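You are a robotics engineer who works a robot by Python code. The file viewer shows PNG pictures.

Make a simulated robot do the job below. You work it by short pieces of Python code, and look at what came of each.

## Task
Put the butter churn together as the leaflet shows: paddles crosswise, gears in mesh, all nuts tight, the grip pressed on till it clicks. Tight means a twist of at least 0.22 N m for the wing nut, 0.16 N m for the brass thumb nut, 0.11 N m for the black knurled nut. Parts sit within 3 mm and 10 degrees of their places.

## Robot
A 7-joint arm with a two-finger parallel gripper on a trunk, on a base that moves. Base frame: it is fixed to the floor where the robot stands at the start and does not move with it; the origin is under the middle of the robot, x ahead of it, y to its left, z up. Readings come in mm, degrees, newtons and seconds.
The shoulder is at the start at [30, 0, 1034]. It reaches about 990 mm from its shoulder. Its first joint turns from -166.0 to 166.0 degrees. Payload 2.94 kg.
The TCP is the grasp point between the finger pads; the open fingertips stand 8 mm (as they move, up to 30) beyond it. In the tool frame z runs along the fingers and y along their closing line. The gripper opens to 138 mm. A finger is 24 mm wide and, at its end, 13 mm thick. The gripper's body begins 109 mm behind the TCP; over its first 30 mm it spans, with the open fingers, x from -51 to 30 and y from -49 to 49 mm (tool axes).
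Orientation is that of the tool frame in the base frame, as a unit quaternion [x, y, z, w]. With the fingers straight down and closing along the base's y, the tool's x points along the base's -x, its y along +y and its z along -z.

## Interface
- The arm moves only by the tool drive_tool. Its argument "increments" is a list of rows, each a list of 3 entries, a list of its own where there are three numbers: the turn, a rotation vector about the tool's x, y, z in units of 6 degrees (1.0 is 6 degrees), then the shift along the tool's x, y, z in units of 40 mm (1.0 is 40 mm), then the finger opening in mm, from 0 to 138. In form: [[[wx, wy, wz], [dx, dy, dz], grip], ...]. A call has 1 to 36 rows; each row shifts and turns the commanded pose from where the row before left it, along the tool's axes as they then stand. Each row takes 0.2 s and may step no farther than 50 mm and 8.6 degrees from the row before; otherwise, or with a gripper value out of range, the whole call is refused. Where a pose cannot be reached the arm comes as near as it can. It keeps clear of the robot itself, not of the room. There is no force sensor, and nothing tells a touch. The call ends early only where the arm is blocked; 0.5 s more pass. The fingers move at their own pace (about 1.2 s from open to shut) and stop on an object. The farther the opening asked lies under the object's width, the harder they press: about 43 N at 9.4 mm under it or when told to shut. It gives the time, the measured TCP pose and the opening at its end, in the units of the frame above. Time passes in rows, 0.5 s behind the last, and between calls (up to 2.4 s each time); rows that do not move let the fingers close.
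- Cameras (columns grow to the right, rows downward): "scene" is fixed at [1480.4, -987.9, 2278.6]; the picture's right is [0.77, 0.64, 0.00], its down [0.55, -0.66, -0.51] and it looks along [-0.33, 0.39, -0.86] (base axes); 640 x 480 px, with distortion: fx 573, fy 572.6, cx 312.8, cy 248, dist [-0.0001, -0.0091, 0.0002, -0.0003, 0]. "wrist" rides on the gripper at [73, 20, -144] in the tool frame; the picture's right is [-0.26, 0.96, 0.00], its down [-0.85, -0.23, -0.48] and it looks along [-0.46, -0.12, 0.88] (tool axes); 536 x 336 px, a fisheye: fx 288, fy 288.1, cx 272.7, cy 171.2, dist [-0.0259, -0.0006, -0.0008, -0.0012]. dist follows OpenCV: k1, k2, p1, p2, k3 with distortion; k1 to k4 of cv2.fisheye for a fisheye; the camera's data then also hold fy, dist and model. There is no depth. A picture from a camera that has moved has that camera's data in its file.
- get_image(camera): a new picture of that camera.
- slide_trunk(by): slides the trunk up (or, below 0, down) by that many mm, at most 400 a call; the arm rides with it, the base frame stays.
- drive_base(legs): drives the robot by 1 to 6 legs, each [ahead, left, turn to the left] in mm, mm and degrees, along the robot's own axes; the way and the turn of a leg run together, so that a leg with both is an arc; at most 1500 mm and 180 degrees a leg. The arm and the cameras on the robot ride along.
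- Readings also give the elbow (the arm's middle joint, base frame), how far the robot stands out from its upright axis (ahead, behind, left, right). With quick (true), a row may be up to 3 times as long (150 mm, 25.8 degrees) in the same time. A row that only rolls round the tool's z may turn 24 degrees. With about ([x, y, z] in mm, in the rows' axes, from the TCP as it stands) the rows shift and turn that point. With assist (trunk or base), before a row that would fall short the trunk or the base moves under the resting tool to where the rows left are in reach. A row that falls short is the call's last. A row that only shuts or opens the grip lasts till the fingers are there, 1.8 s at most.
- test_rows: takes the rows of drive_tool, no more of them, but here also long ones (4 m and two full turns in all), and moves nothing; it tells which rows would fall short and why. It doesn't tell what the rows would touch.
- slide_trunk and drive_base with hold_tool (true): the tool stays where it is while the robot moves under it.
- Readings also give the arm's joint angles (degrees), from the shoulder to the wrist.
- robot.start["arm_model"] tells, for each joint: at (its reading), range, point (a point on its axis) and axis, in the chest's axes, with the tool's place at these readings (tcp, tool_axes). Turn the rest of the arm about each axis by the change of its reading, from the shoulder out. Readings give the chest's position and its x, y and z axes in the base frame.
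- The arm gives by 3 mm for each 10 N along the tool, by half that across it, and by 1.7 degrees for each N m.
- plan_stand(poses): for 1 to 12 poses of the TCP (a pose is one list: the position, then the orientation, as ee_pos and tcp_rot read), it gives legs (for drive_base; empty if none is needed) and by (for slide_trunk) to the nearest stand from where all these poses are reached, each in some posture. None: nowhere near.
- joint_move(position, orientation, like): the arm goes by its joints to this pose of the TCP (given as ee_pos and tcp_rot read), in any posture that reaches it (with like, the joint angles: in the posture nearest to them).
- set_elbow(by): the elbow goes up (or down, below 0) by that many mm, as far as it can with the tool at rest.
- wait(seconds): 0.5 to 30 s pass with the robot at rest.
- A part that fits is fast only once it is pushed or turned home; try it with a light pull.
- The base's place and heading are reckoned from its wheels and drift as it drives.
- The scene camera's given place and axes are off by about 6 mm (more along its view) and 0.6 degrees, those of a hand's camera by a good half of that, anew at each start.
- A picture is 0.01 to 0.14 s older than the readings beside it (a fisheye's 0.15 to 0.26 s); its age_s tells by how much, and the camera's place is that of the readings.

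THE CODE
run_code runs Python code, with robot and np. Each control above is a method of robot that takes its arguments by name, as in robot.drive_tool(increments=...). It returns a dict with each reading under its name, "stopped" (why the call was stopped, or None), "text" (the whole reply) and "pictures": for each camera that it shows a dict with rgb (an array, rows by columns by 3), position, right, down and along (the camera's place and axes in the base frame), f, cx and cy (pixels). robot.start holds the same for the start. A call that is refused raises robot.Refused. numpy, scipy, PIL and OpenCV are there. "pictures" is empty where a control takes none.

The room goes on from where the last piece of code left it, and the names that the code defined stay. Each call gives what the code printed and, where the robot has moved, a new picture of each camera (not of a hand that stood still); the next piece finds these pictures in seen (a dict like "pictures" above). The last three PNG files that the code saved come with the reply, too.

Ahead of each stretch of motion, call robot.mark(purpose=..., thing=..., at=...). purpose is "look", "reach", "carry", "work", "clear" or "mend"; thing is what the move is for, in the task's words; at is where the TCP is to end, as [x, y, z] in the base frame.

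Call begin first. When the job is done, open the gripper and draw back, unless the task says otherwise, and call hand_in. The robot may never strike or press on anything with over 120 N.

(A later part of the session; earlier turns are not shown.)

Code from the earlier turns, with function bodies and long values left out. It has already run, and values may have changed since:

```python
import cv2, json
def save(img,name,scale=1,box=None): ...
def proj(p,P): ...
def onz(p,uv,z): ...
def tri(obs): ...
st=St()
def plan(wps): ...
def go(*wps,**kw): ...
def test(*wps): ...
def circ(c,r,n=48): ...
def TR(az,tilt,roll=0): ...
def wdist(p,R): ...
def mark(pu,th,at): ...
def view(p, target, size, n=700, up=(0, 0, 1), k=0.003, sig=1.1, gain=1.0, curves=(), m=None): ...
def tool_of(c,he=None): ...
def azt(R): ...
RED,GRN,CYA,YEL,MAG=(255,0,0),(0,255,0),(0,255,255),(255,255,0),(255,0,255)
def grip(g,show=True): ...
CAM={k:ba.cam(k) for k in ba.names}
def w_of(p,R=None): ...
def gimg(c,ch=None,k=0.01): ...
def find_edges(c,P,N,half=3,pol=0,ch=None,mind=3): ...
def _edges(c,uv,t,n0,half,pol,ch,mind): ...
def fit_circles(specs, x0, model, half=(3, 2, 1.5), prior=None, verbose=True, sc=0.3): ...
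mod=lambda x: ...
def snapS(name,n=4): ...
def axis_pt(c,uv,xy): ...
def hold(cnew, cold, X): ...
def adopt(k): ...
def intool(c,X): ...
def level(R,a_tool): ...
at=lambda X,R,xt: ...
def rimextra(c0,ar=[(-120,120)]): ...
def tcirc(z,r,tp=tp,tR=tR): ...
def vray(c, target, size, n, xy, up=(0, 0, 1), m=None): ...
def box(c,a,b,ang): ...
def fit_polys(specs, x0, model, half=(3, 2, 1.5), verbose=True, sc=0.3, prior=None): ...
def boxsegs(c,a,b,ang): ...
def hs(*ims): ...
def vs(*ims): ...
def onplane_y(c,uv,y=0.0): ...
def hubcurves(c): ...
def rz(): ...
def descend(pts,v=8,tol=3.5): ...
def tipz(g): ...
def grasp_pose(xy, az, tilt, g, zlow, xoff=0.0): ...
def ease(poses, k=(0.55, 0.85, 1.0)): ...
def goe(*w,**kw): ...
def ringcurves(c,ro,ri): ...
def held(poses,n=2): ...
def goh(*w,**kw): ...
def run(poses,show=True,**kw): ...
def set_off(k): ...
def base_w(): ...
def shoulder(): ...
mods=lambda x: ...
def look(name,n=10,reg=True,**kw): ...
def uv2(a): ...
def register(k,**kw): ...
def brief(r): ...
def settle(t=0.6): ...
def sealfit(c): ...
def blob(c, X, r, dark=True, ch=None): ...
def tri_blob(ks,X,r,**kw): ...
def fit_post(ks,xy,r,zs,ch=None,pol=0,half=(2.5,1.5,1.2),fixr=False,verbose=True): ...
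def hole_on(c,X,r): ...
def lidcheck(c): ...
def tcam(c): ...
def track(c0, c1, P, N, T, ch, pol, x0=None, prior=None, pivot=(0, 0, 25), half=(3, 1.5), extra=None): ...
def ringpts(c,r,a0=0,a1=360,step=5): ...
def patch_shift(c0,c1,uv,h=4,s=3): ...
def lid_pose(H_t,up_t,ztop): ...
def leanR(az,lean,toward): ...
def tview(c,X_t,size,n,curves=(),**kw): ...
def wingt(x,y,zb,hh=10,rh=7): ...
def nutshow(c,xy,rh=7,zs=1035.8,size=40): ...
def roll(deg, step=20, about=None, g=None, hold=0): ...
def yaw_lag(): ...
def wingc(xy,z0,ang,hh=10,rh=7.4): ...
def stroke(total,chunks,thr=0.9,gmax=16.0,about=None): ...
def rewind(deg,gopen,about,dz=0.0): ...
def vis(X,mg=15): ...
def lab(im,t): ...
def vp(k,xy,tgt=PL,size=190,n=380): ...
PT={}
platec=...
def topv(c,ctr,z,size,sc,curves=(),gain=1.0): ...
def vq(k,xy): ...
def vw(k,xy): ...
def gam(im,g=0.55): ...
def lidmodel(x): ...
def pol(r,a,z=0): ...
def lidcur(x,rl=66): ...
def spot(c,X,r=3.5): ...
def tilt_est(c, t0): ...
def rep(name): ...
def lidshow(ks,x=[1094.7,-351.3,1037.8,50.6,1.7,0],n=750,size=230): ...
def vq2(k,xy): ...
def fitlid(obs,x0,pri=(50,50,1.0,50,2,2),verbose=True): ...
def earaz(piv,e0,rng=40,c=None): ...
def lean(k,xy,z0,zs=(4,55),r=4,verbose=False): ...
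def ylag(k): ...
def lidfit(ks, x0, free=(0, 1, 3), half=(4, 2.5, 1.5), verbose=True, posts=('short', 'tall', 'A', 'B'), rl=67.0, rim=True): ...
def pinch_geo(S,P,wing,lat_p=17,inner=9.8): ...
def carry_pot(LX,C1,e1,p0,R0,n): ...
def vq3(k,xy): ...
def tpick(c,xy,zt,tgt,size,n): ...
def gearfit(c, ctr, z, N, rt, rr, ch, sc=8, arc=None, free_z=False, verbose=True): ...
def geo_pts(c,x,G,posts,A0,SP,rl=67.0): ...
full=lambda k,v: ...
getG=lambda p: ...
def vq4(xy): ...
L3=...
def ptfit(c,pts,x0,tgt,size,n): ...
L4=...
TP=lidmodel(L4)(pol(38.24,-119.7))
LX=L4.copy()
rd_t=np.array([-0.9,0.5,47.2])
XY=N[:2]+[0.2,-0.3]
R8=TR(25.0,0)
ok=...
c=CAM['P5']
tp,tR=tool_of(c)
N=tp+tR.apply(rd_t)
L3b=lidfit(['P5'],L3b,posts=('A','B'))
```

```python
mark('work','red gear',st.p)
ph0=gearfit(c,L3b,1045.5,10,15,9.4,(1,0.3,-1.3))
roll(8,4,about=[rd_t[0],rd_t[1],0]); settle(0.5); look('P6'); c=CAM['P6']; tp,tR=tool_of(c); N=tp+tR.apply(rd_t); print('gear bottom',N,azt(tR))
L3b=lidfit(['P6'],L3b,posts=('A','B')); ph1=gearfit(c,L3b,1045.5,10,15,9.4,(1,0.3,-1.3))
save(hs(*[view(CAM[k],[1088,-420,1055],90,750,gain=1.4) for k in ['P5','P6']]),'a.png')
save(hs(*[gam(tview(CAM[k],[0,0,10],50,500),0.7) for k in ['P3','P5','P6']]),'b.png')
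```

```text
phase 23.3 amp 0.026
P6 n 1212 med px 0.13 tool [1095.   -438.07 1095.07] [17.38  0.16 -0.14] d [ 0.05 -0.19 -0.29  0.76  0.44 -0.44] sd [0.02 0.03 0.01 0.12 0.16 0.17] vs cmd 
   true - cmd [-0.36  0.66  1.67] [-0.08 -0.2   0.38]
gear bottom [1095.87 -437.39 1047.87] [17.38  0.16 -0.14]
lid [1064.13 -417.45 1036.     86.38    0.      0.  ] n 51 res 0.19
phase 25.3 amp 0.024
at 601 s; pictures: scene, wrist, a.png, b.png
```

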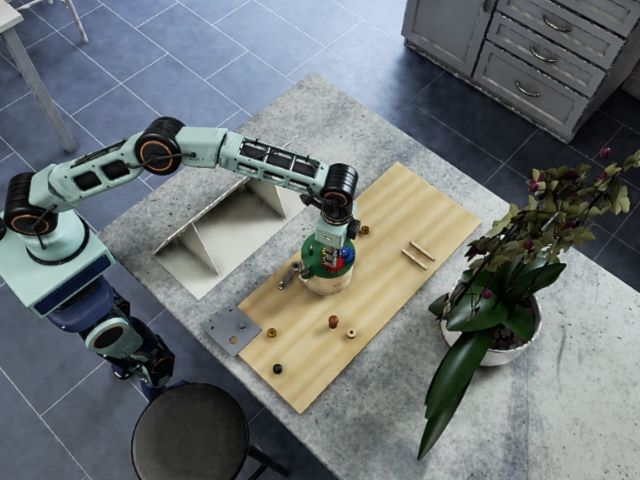

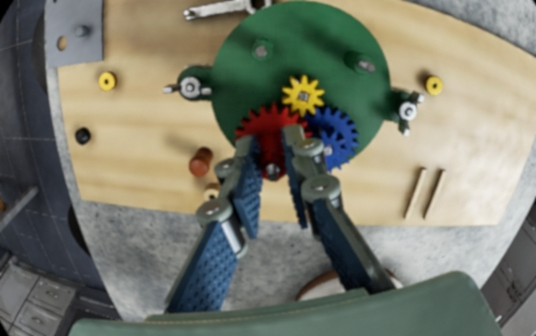

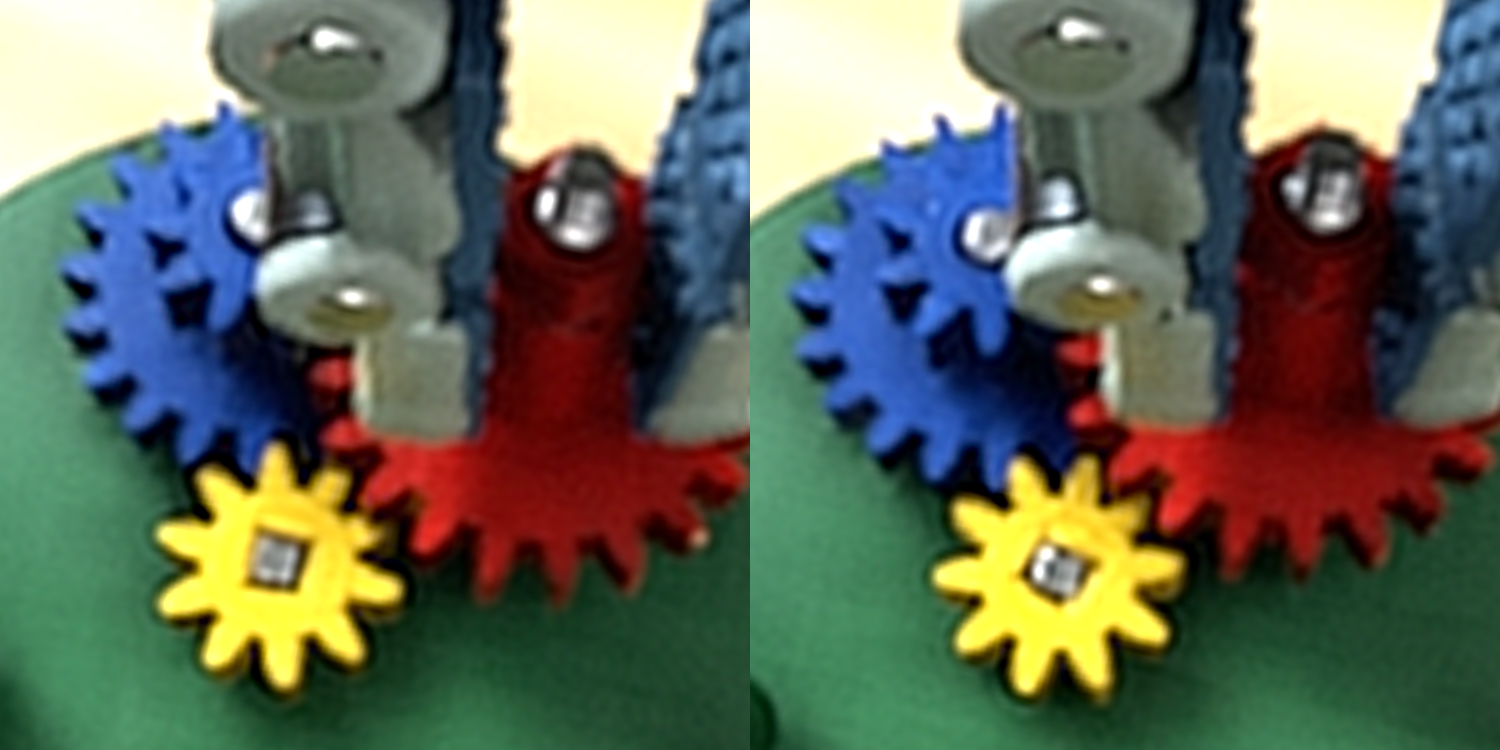

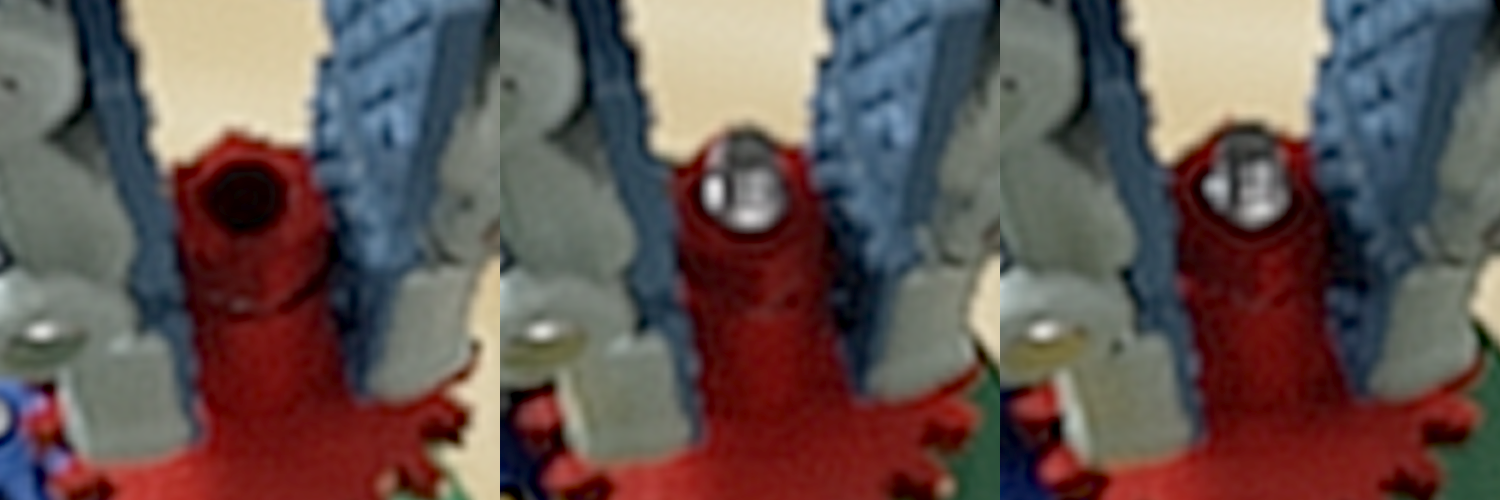

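```python
c=snapS('S24')
save(view(c,[1090,-470,980],560,900),'a.png')
save(cv2.resize(CAM['P6']['rgb'],None,fx=2,fy=2,interpolation=cv2.INTER_CUBIC),'b.png')
save(cv2.resize(CAM['P1']['rgb'],None,fx=2,fy=2,interpolation=cv2.INTER_CUBIC),'c.png')
```

```text
at 605 s; pictures: a.png, b.png, c.png
```

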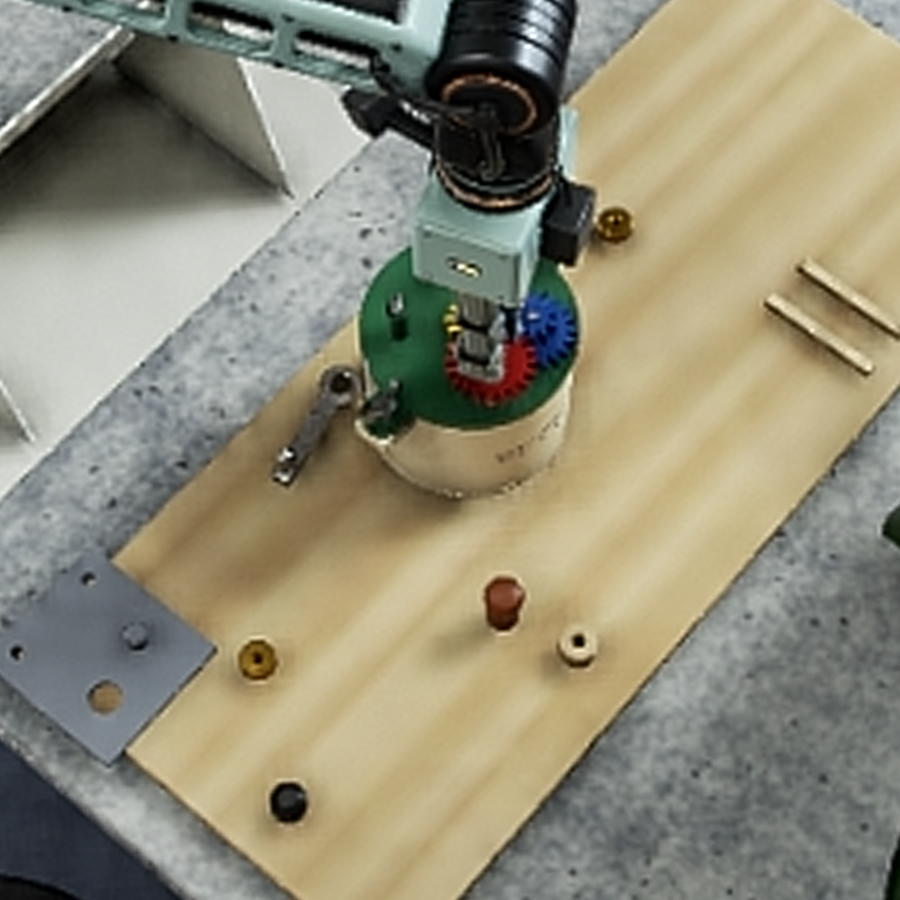

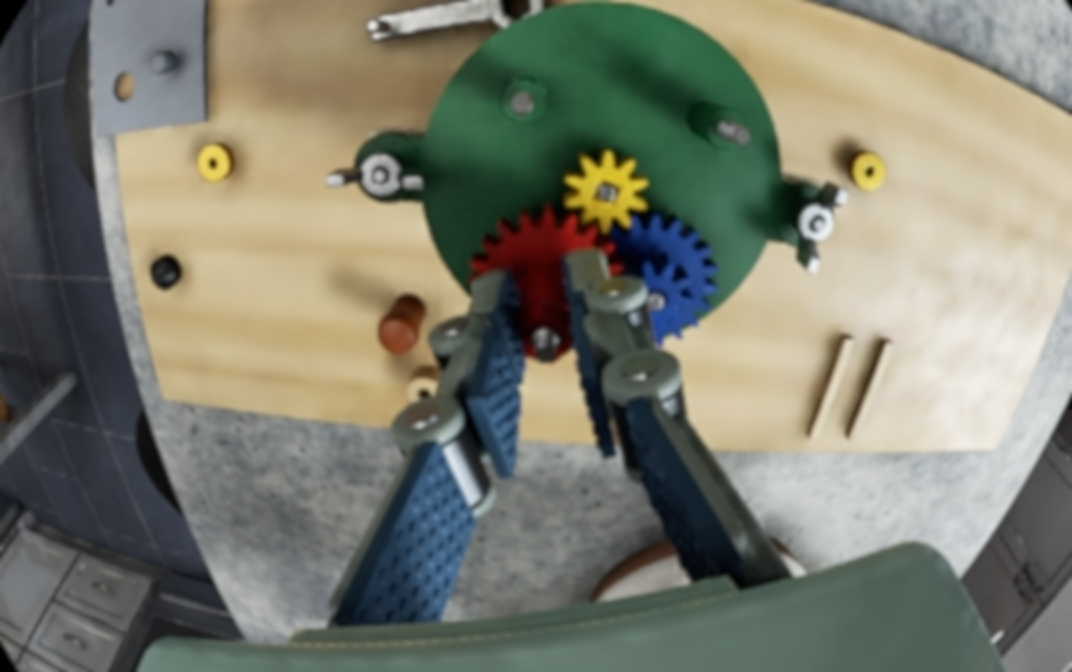

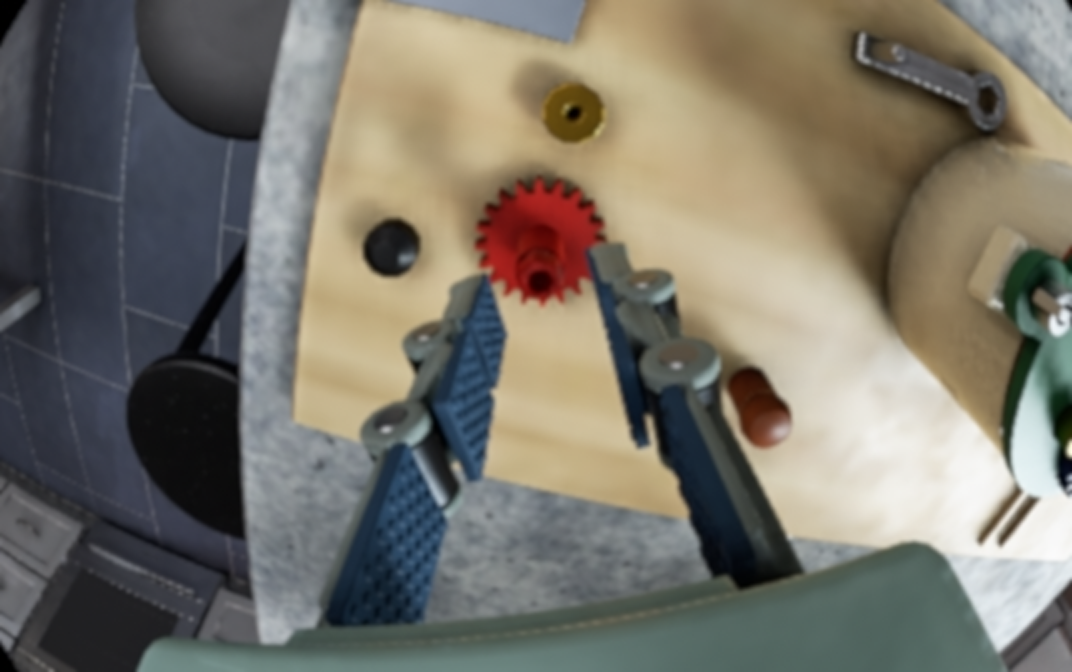

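```python
print(st.p,st.R.as_quat(),st.g,st.gap,st.last['joint angles'],shoulder())
print(vis([1002,-674,940])[:20])
```

```text
[1095.36 -438.74 1093.4 ] [-0.15  0.99  0.    0.  ] 0 17.1 [37.2, 57.3, -28.4, 48.0, 23.9, 79.1, 10.1] [ 567.88 -840.68 1234.42]
[(185, 'B2', [274.0, 151.0], 46), (199, 'J2', [276.0, 137.0], 68), (203, 'O1', [179.0, 71.0], 69), (225, 'B1', [263.0, 106.0], 55), (240, 'N1', [472.0, 52.0], 51), (329, 'K18', [97.0, 50.0], 56), (330, 'K19', [96.0, 57.0], 56), (331, 'K20', [96.0, 58.0], 56), (345, 'L6', [86.0, 94.0], 52), (363, 'L5', [88.0, 137.0], 49), (365, 'K11', [61.0, 30.0], 49), (367, 'K17', [403.0, 197.0], 48), (368, 'K16', [398.0, 192.0], 49), (369, 'K15', [400.0, 204.0], 48), (371, 'K21', [149.0, 208.0], 47), (377, 'K22', [177.0, 227.0], 47), (380, 'P6', [78.0, 30.0], 52), (381, 'K14', [346.0, 240.0], 46), (396, 'H2', [99.0, 284.0], 24), (398, 'N5', [482.0, 148.0], 43)]
at 605 s; pictures: none, as the robot has not moved
```

```python
K0=np.array([1002,-674,0.])
rel={k:PT[k]-PT['knob'] for k in PT}
PP={k:np.r_[K0[:2]+rel[k][:2],931 if k!='knob' else 942] for k in PT}
save(vs(hs(*[lab(topv(CAM[k],[988,-696],931,170,3.5,platec(PP)),k) for k in('J2','O1')]),hs(*[lab(topv(CAM[k],[988,-696],931,170,3.5,platec(PP)),k) for k in('K18','S24')])),'a.png')
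adopt('P6')
for z,ln in((1145,0),(1145,3),(1113,0),(1097,0)):
    R=leanR(140,ln,45); p=np.array([1087.9,-395.4,z]); print(z,ln,wdist(p,R)); test(dict(p=st.p+[0,0,50]),dict(p=p,R=R))
```

```text
1145 0 708.5466058676251
every row is in reach
1145 3 694.7456487211265
every row is in reach
1113 0 700.9829132628923
every row is in reach
1097 0 697.7208759142381
every row is in reach
at 609 s; pictures: scene, wrist, a.png
```

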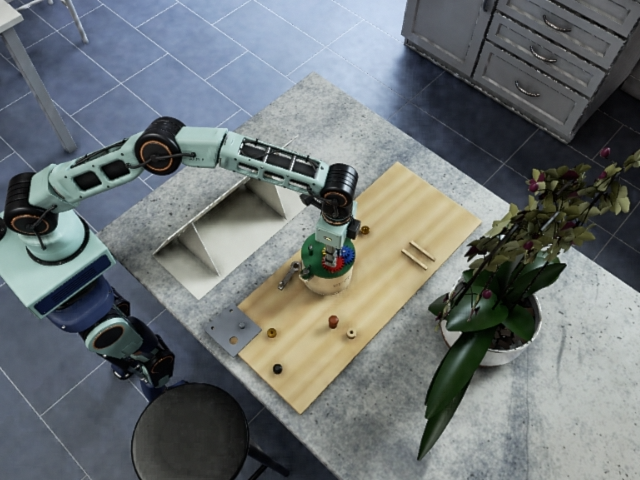

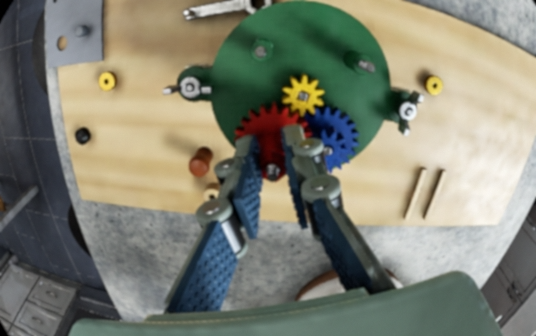

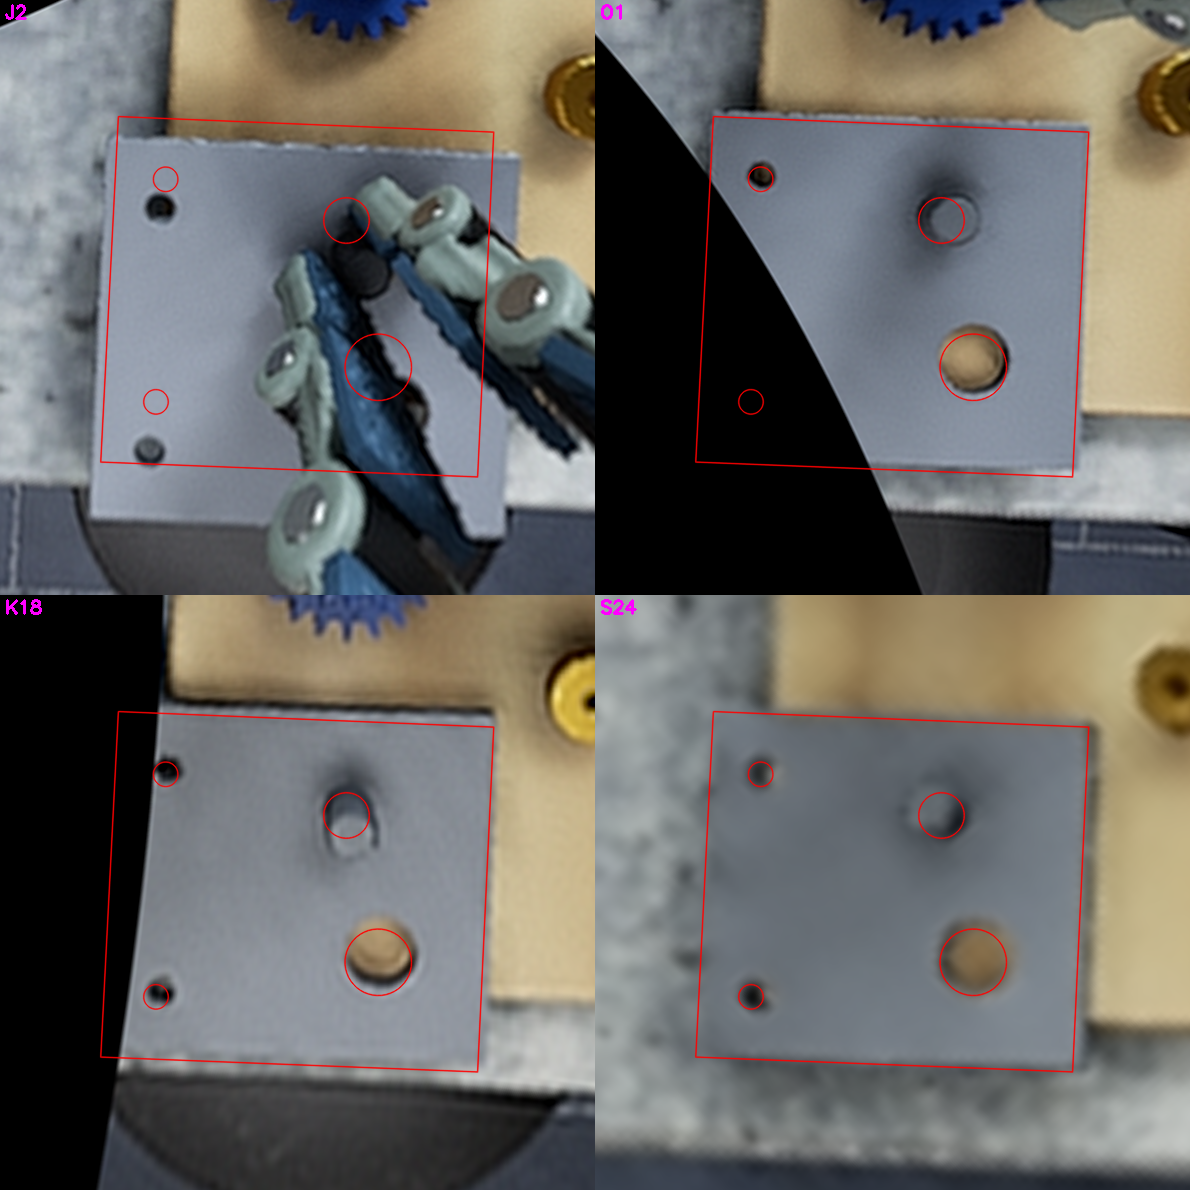

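```python
adopt('P6'); p0=st.p.copy(); R0=st.R
mark('clear','red gear',[1060,-540,1135])
poses=[(p0,R0,30)]+plan([dict(p=p0+[0,0,22],g=30,v=25),dict(p=p0+[0,0,50],g=30,v=30),dict(p=[1088,-462,1150],R=TR(25,0),g=30,n=1),dict(p=[1050,-575,1110],R=TR(75,0),g=32)])
run(ease(poses)); settle(0.6); look('Q1')
c=CAM['Q1']; save(view(c,[1085,-430,1060],170,900),'a.png')
```

```text
t 613.3 pos [1049.5 -575.8 1109. ] err [-0.5 -0.8 -1. ] rot err [ 0.43  0.19 -0.05] gap 32.5 J [44.3, 34.3, -18.8, 85.3, 12.3, 62.3, -54.9] stop None
Q1 n 2466 med px 0.13 tool [1048.58 -573.54 1108.56] [74.75  0.36  0.25] d [ 0.12  0.05 -0.31  0.12  0.19 -0.31] sd [0.02 0.01 0.01 0.08 0.09 0.08] vs cmd 
   true - cmd [-1.42  1.46 -1.44] [ 0.41  0.15 -0.25]
at 619 s; pictures: scene, wrist, a.png
```

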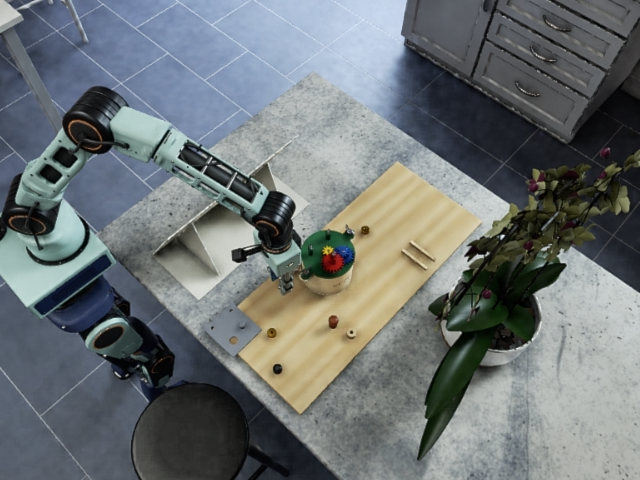

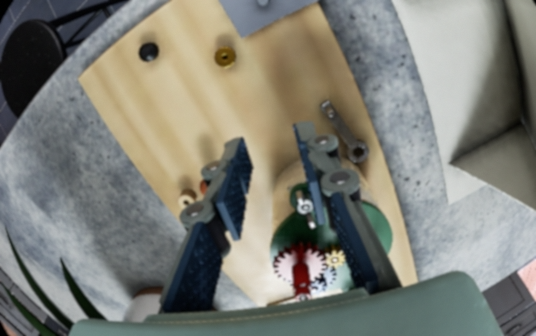

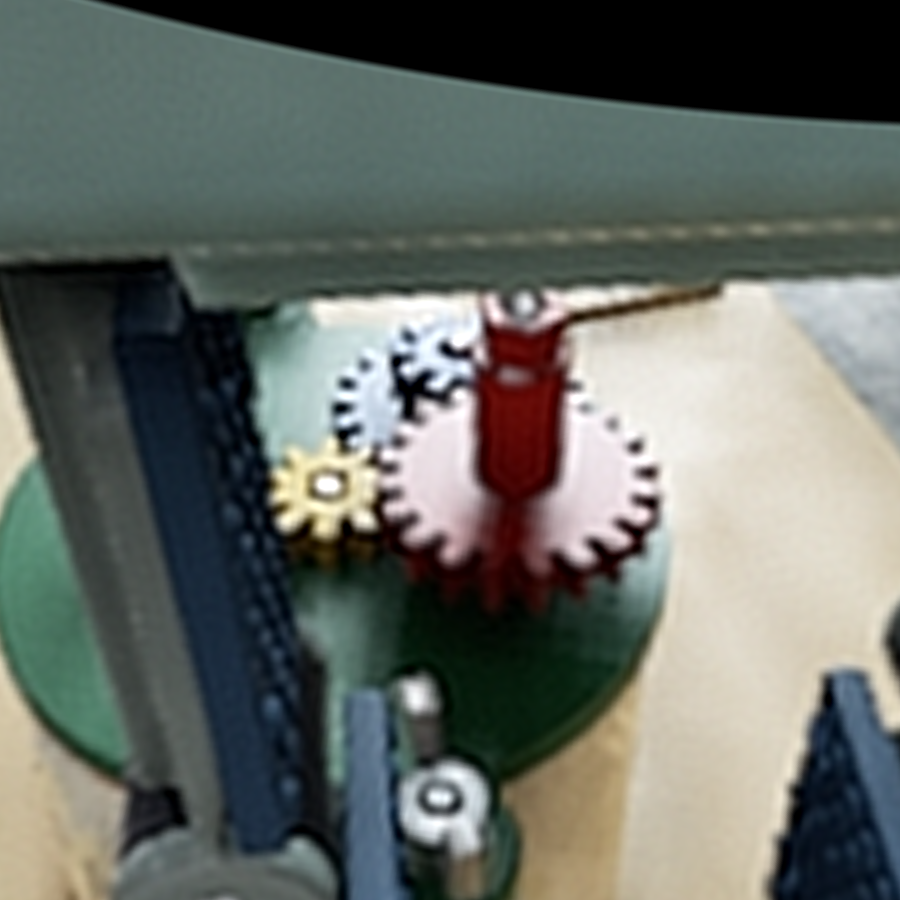

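```python
LXq=lidfit(['Q1','P6'],L3b,posts=('A','B'))
T=lidmodel([LXq[0],LXq[1],1035.8,LXq[3],0,0]); tp=T(pol(38.24,-119.7)); print(tp)
def redcur(xy,zb,th=8):
    return [(circ([*xy,zb+th],27.3),GRN),(circ([*xy,zb],27.3),YEL),(circ([*xy,zb+th],8),GRN),(circ([*xy,zb+46.8],7.5),CYA),(circ([*xy,zb+35.3],8),CYA),(circ([*xy,1105.8],3),GRN)]
cur=redcur(tp[:2],1046.8)+[(circ([LXq[0],LXq[1],1035.8],67,120),RED)]
a=lab(view(CAM['Q1'],[tp[0],tp[1],1065],90,700,curves=cur),'Q1')
# the same gear where it lay on the board
g0,e=tri([(CAM['P1'],np.array([540,280])/2.)]+[(CAM['O1'],proj(CAM['O1'],onz(CAM['P1'],np.array([540,280])/2.,973.6))[0])]); print(g0,vis(g0)[:12])
ims=[lab(view(CAM[k],[g0[0],g0[1],945],90,700,curves=redcur(g0[:2],926.8)),k) for k in('N1',)]
save(hs(a,*ims),'a.png')
```

```text
lid [1064.02 -417.45 1036.     86.2     0.      0.  ] n 64 res 0.17
[1095.91 -438.55 1035.8 ]
[1125.4 -636.1  973.6] [(133, 'C2', [398.0, 92.0], 51), (174, 'C1', [363.0, 60.0], 60), (195, 'P1', [270.0, 140.0], 68), (212, 'A3', [53.0, 59.0], 48), (212, 'A4', [51.0, 62.0], 47), (222, 'J2', [448.0, 195.0], 43), (248, 'O1', [145.0, 234.0], 39), (275, 'B2', [278.0, 276.0], 21), (298, 'K17', [446.0, 104.0], 54), (299, 'B1', [269.0, 230.0], 30), (299, 'K16', [440.0, 99.0], 55), (301, 'K15', [445.0, 113.0], 53)]
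at 619 s; pictures: a.png
```

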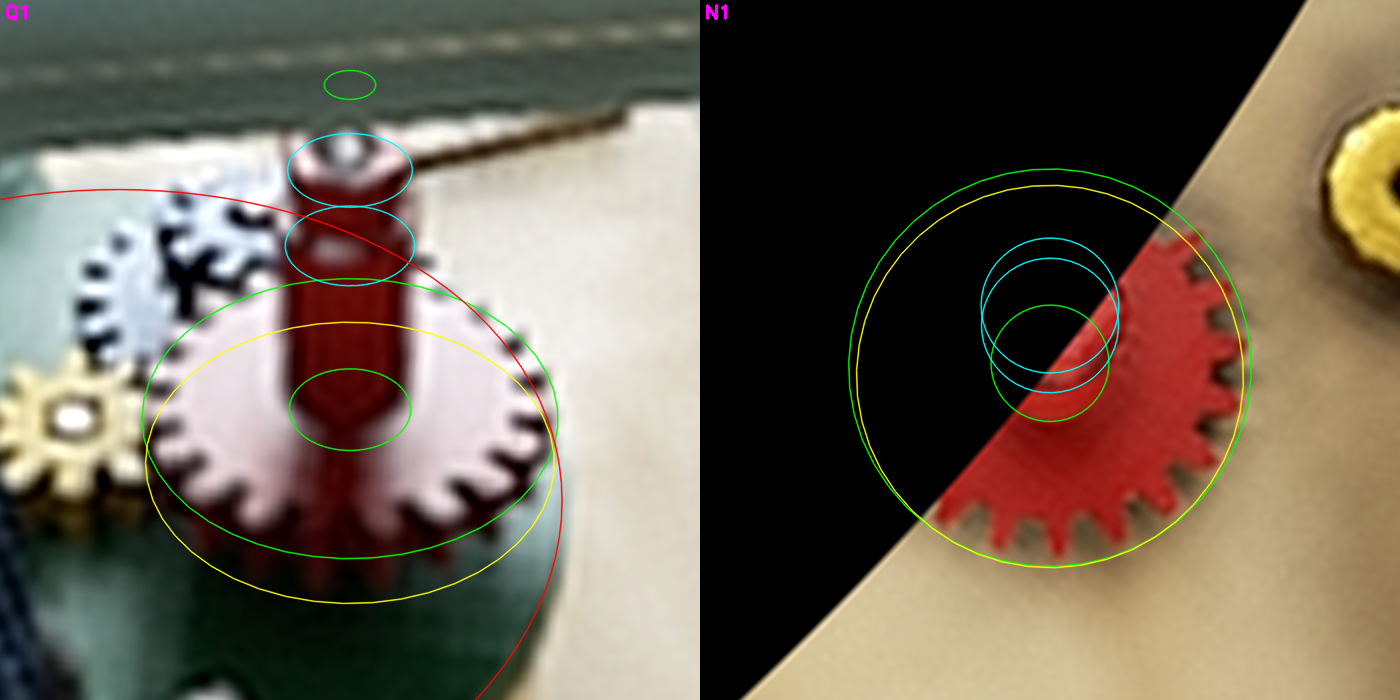

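```python
c=CAM['Q1']; x=[1064.1,-417.45,1035.8,86.3,0,0]; T=lidmodel(x)
cur=lidcur(x,67)+[(T([[0,0,9.6]]),RED),(T([[-79.5,0,13]]),RED),(T(circ([0,0,9.6],13.4)),GRN),(T(circ(pol(38.25,-59.8,10),27.3)),GRN),(T(circ(pol(38.25,-59.8,20),13.4)),GRN)]
save(view(c,[1075,-440,1045],170,1300,curves=cur),'a.png')
save(hs(lab(view(CAM['B1'],[g0[0],g0[1],945],90,700,curves=redcur(g0[:2],926.8)),'B1'),lab(view(CAM['O1'],[g0[0],g0[1],945],90,700,curves=redcur(g0[:2],926.8)),'O1')),'b.png')
```

```text
at 619 s; pictures: a.png, b.png
```

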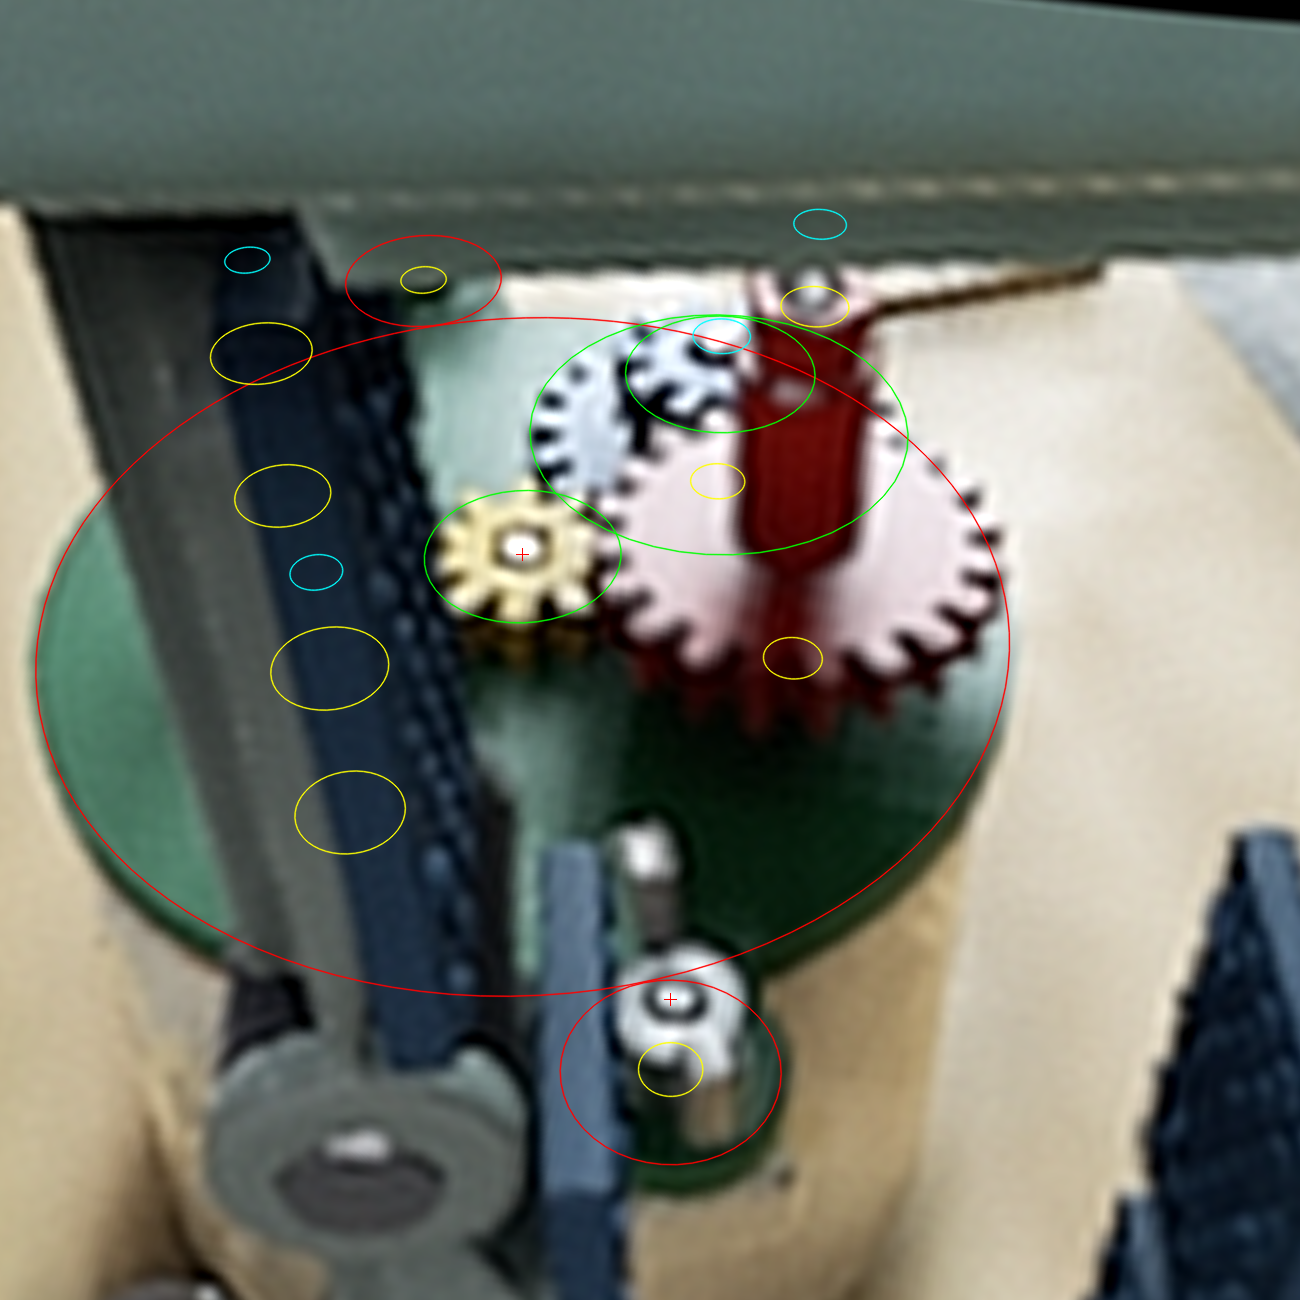

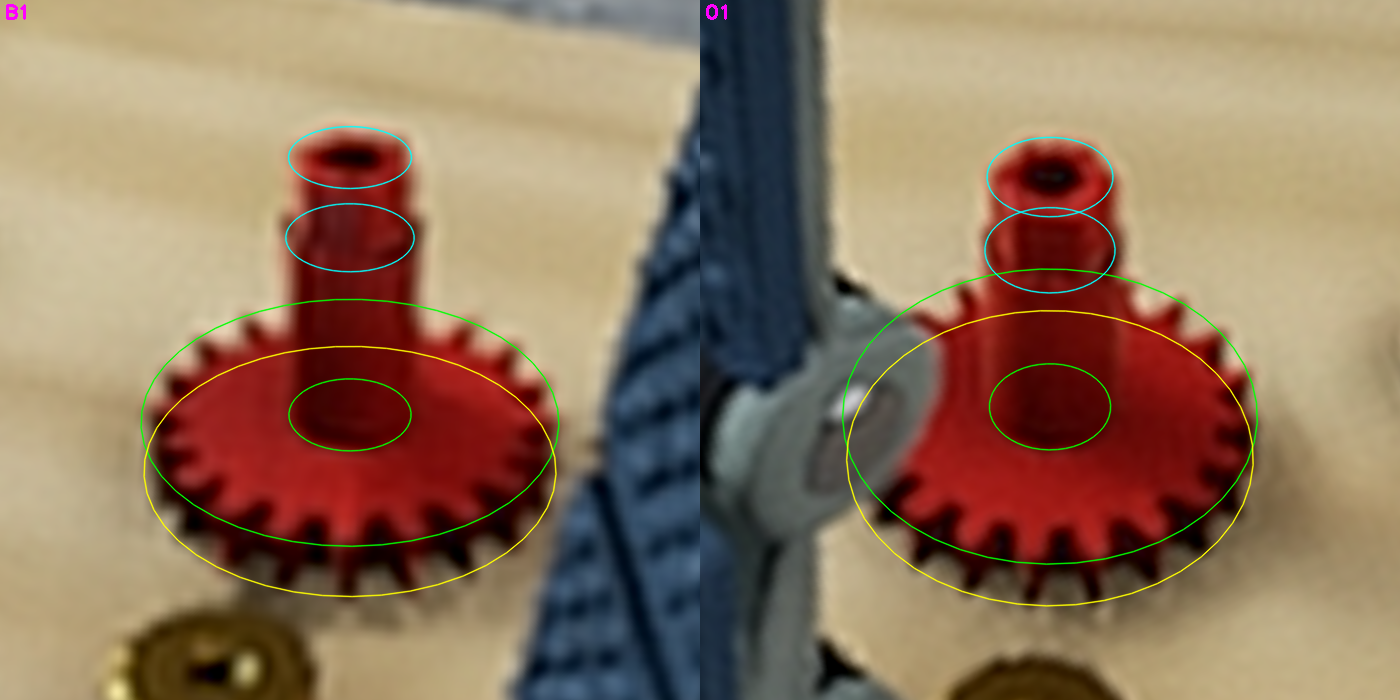

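```python
adopt('Q1')
KN=np.array([1002.5,-673.3]); mark('reach','grey plate',[*KN,963])
goe(dict(p=[1015,-648,1040],R=TR(118,0),g=32),dict(p=[*KN,980],R=TR(140,0),g=32)); settle(0.6); look('Q2')
c=CAM['Q2']; save(topv(c,[988,-696],931,170,5,platec(PP)),'a.png')
```

```text
t 621.2 pos [1006.1 -675.7  979.1] err [ 3.6 -2.4 -0.9] rot err [-0.28  0.23  0.39] gap 32.5 J [61.4, 34.3, -4.7, 108.8, 4.3, 37.3, -123.2] stop None
Q2 n 59 med px 0.15 tool [1004.36 -673.87  979.96] [140.1    0.19   0.32] d [ 0.12  0.16 -0.35 -1.05  1.25  0.58] sd [0.17 0.09 0.08 0.35 0.54 0.62] vs cmd 
   true - cmd [ 1.86 -0.57 -0.04] [-0.12  0.35  0.1 ]
at 622 s; pictures: scene, wrist, a.png
```

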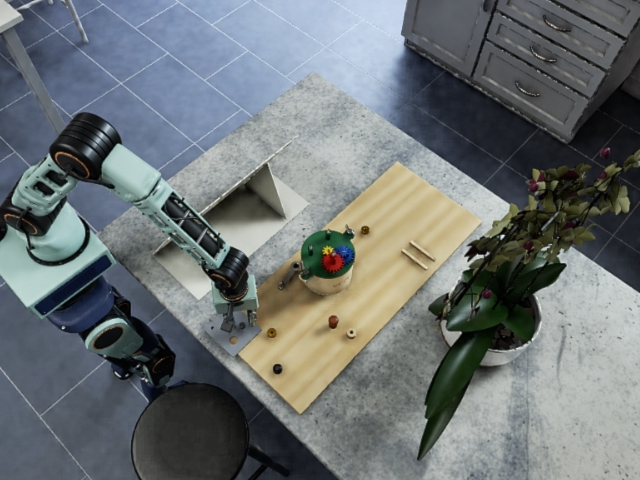

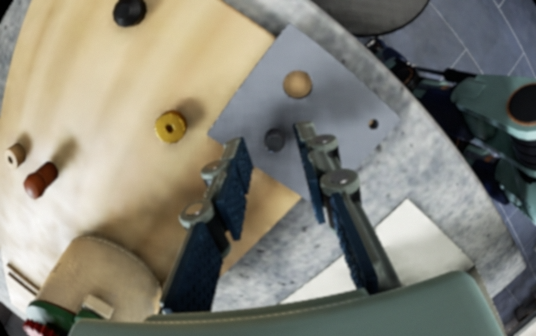

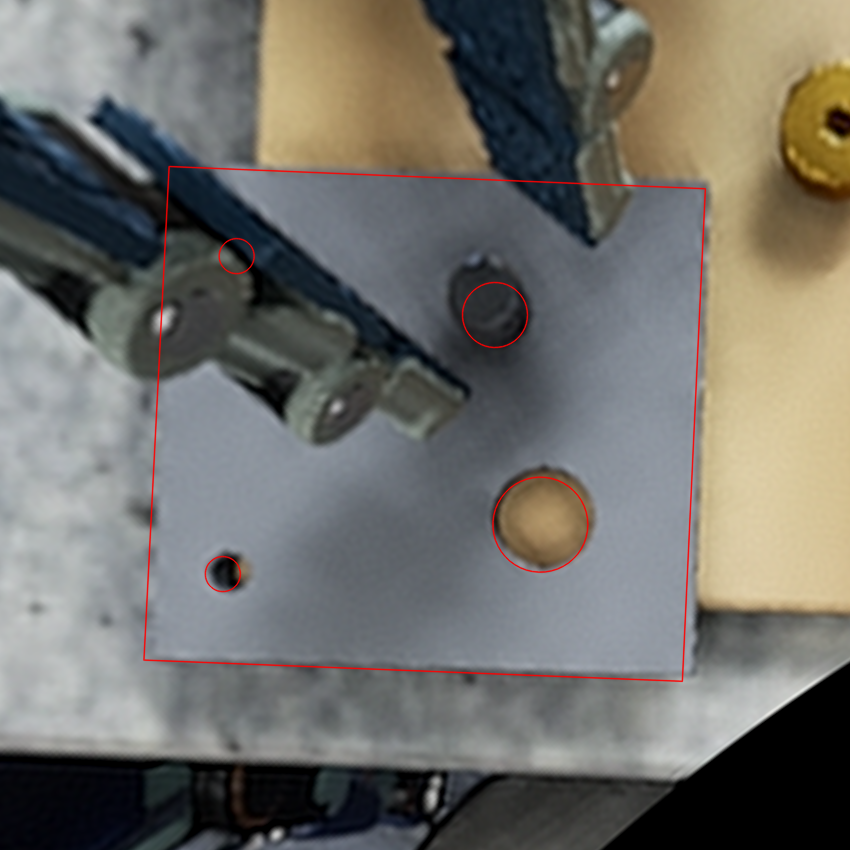

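```python
adopt('Q2')
goe(dict(p=[1002.4,-673.2,963.0],R=TR(140,0),g=24,v=10)); print(w_of(st.mp))
grip(0); settle(0.5); look('Q3')
c=CAM['Q3']; save(topv(c,[988,-696],931,170,5,platec(PP)),'a.png')
```

```text
t 622.9 pos [1003.1 -674.5  962.5] err [ 0.7 -1.3 -0.5] rot err [-0.05 -0.47  0.28] gap 24.0 J [61.2, 35.9, -4.6, 109.9, 4.2, 34.0, -122.8] stop None
[1003.06 -674.53  962.5 ]
t 623.7 pos [1003.1 -674.4  962.3] err [ 0.7 -1.2 -0.7] rot err [-0.05 -0.47  0.28] gap 14.7 J [61.2, 35.9, -4.6, 109.9, 4.2, 33.9, -122.8] stop None
Q3 n 43 med px 0.16 tool [1001.77 -673.91  962.22] [140.16  -0.35  -0.12] d [ 0.15  0.14 -0.26  0.62  0.66  1.08] sd [0.2  0.11 0.1  0.45 0.51 0.72] vs cmd 
   true - cmd [-0.63 -0.71 -0.78] [-0.13 -0.35  0.16]
at 630 s; pictures: scene, wrist, a.png
```

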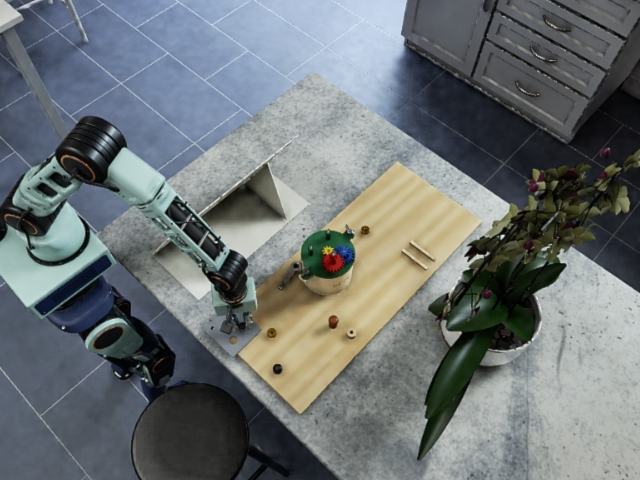

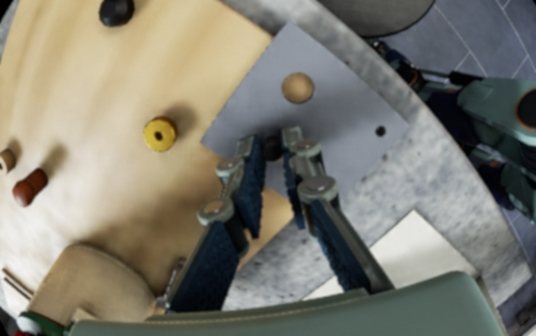

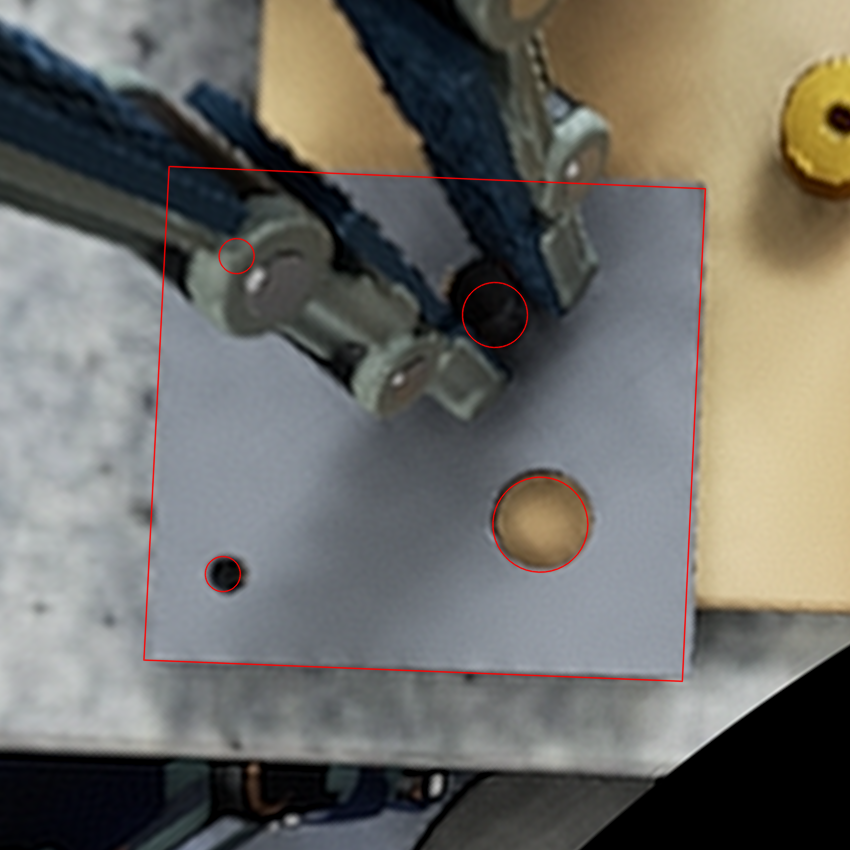

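```python
c=CAM['Q3']; tcq=tcam(c); tp_,tR_=tool_of(c)
zt=tp_[2]-931.0
def plate_in_tool(c,zt=31.3):
    tp,tR=tool_of(c)
    xb=fit_circles([(c,0,None,-1,(1,0,-1))],tp[:2]*0+at(tp,tR,-np.array([34.5,26,zt]))[:2],lambda x:[([x[0],x[1],tp[2]-zt],9.8)],verbose=False)
    hb=hole_on(c,tp+tR.apply([-8,74,zt]),4)
    return intool(c,[*xb,tp[2]-zt]),intool(c,hb)
BIGt,Bt=plate_in_tool(c,zt); print(zt,BIGt,Bt,np.linalg.norm(BIGt-Bt))
LX=np.array([1064.1,-417.45,1035.8,86.3,0,0]); T=lidmodel(LX); tall=T(pol(38.24,-119.7)); sB=T(pol(43.8,136.6)); sA=T(pol(43.8,43.4)); print(tall,sB,np.linalg.norm(tall-sB))
dw=TR(140,0).apply(Bt-BIGt); daz=np.degrees(np.arctan2(*(sB-tall)[[1,0]])-np.arctan2(dw[1],dw[0])); daz=(daz+180)%360-180; print('daz',daz)
Rp=TR(140+daz,0); Rh=leanR(140+daz,2.5,45); ph=at([*tall[:2],1118],Rh,BIGt); print(ph,wdist(ph,Rh),at([*tall[:2],1065.8],Rp,BIGt))
adopt('Q3'); mark('carry','grey plate',at([*tall[:2],1065.8],Rp,BIGt))
goe(dict(p=st.p+[0,0,14],n=1),dict(p=[1005,-665,1020]),dict(p=[1025,-600,1118],R=Rp),dict(p=[1050,-515,1156]),dict(p=ph+[-8,-22,4],R=Rh,v=40),dict(p=ph,n=1)); settle(0.8); look('Q4')
save(view(CAM['Q4'],[1075,-430,1090],200,1000,curves=lidcur(LX,67)),'a.png')
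```

```text
31.215023614308848 [33.75 25.31 31.37] [-7.79 74.18 31.22] 64.1391313901916
[1096.02 -438.5  1035.8 ] [1032.01 -447.27 1035.8 ] 64.60730381161332
daz -1.8396230819347466
[1086.78 -398.11 1150.36] 695.2891551659843 [1087.77 -397.13 1097.17]
t 633.3 pos [1088.8 -399.4 1152.8] err [ 2.  -1.3  2.4] rot err [-0.21  0.07  0.01] gap 14.7 J [44.9, 57.0, -2.4, 34.6, 2.2, 86.1, -98.6] stop None
Q4 n 1203 med px 0.19 tool [1088.12 -399.61 1153.4 ] [138.04  -0.17  -2.26] d [-0.11  0.11 -0.2   0.36 -1.19  0.56] sd [0.02 0.02 0.01 0.19 0.13 0.15] vs cmd 
   true - cmd [ 1.33 -1.49  3.04] [-0.2   0.14 -0.12]
at 638 s; pictures: scene, wrist, a.png
```

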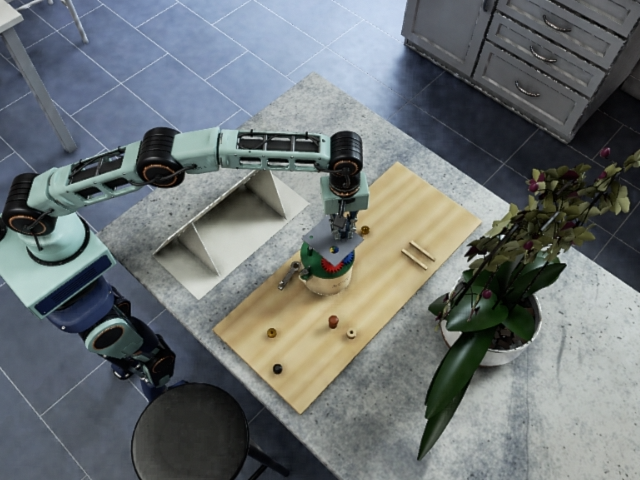

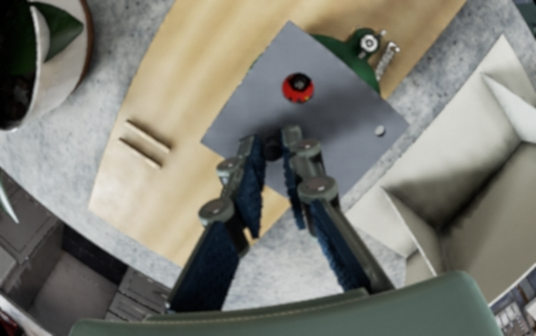

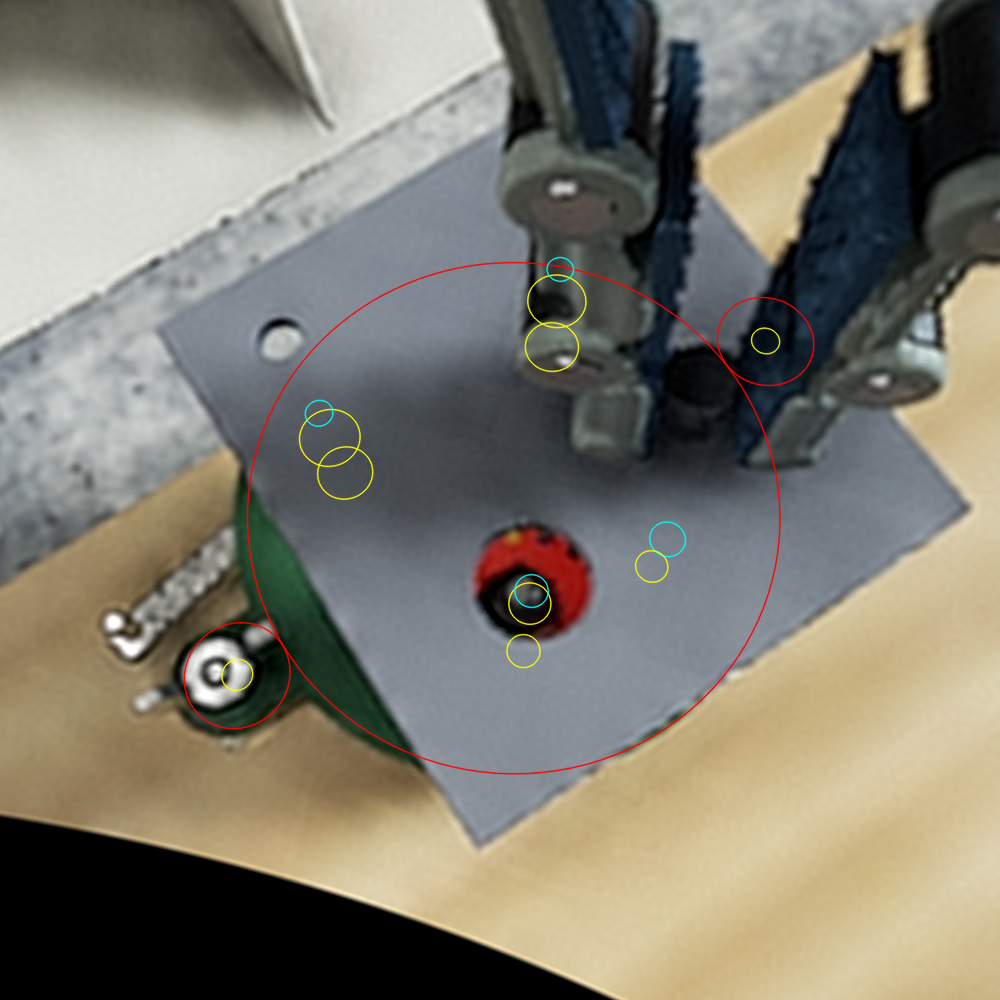

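```python
c=CAM['Q4']
n2=T([-79.5,0,13]); tt=T(pol(38.24,-119.7,70))
a=view(c,tt,40,600,gain=1.8,curves=[(circ(tt,3),CYA),(circ([*tt[:2],1094.5],7.5),CYA)]); b=view(c,n2,60,600,curves=[(circ(n2,3),CYA),(circ([LX[0],LX[1],1035.8],67,120),RED)])
d1=tview(c,Bt,30,300,curves=[(circ(Bt,4),RED)]); d2=tview(c,BIGt,30,300,curves=[(circ(BIGt,9.8),RED)]); d3=tview(CAM['Q3'],Bt,30,300,curves=[(circ(Bt,4),RED)]); d4=tview(CAM['Q3'],BIGt,30,300,curves=[(circ(BIGt,9.8),RED)])
save(vs(hs(a,b),hs(d1,d3,d2,d4)),'a.png')
```

```text
at 638 s; pictures: a.png
```

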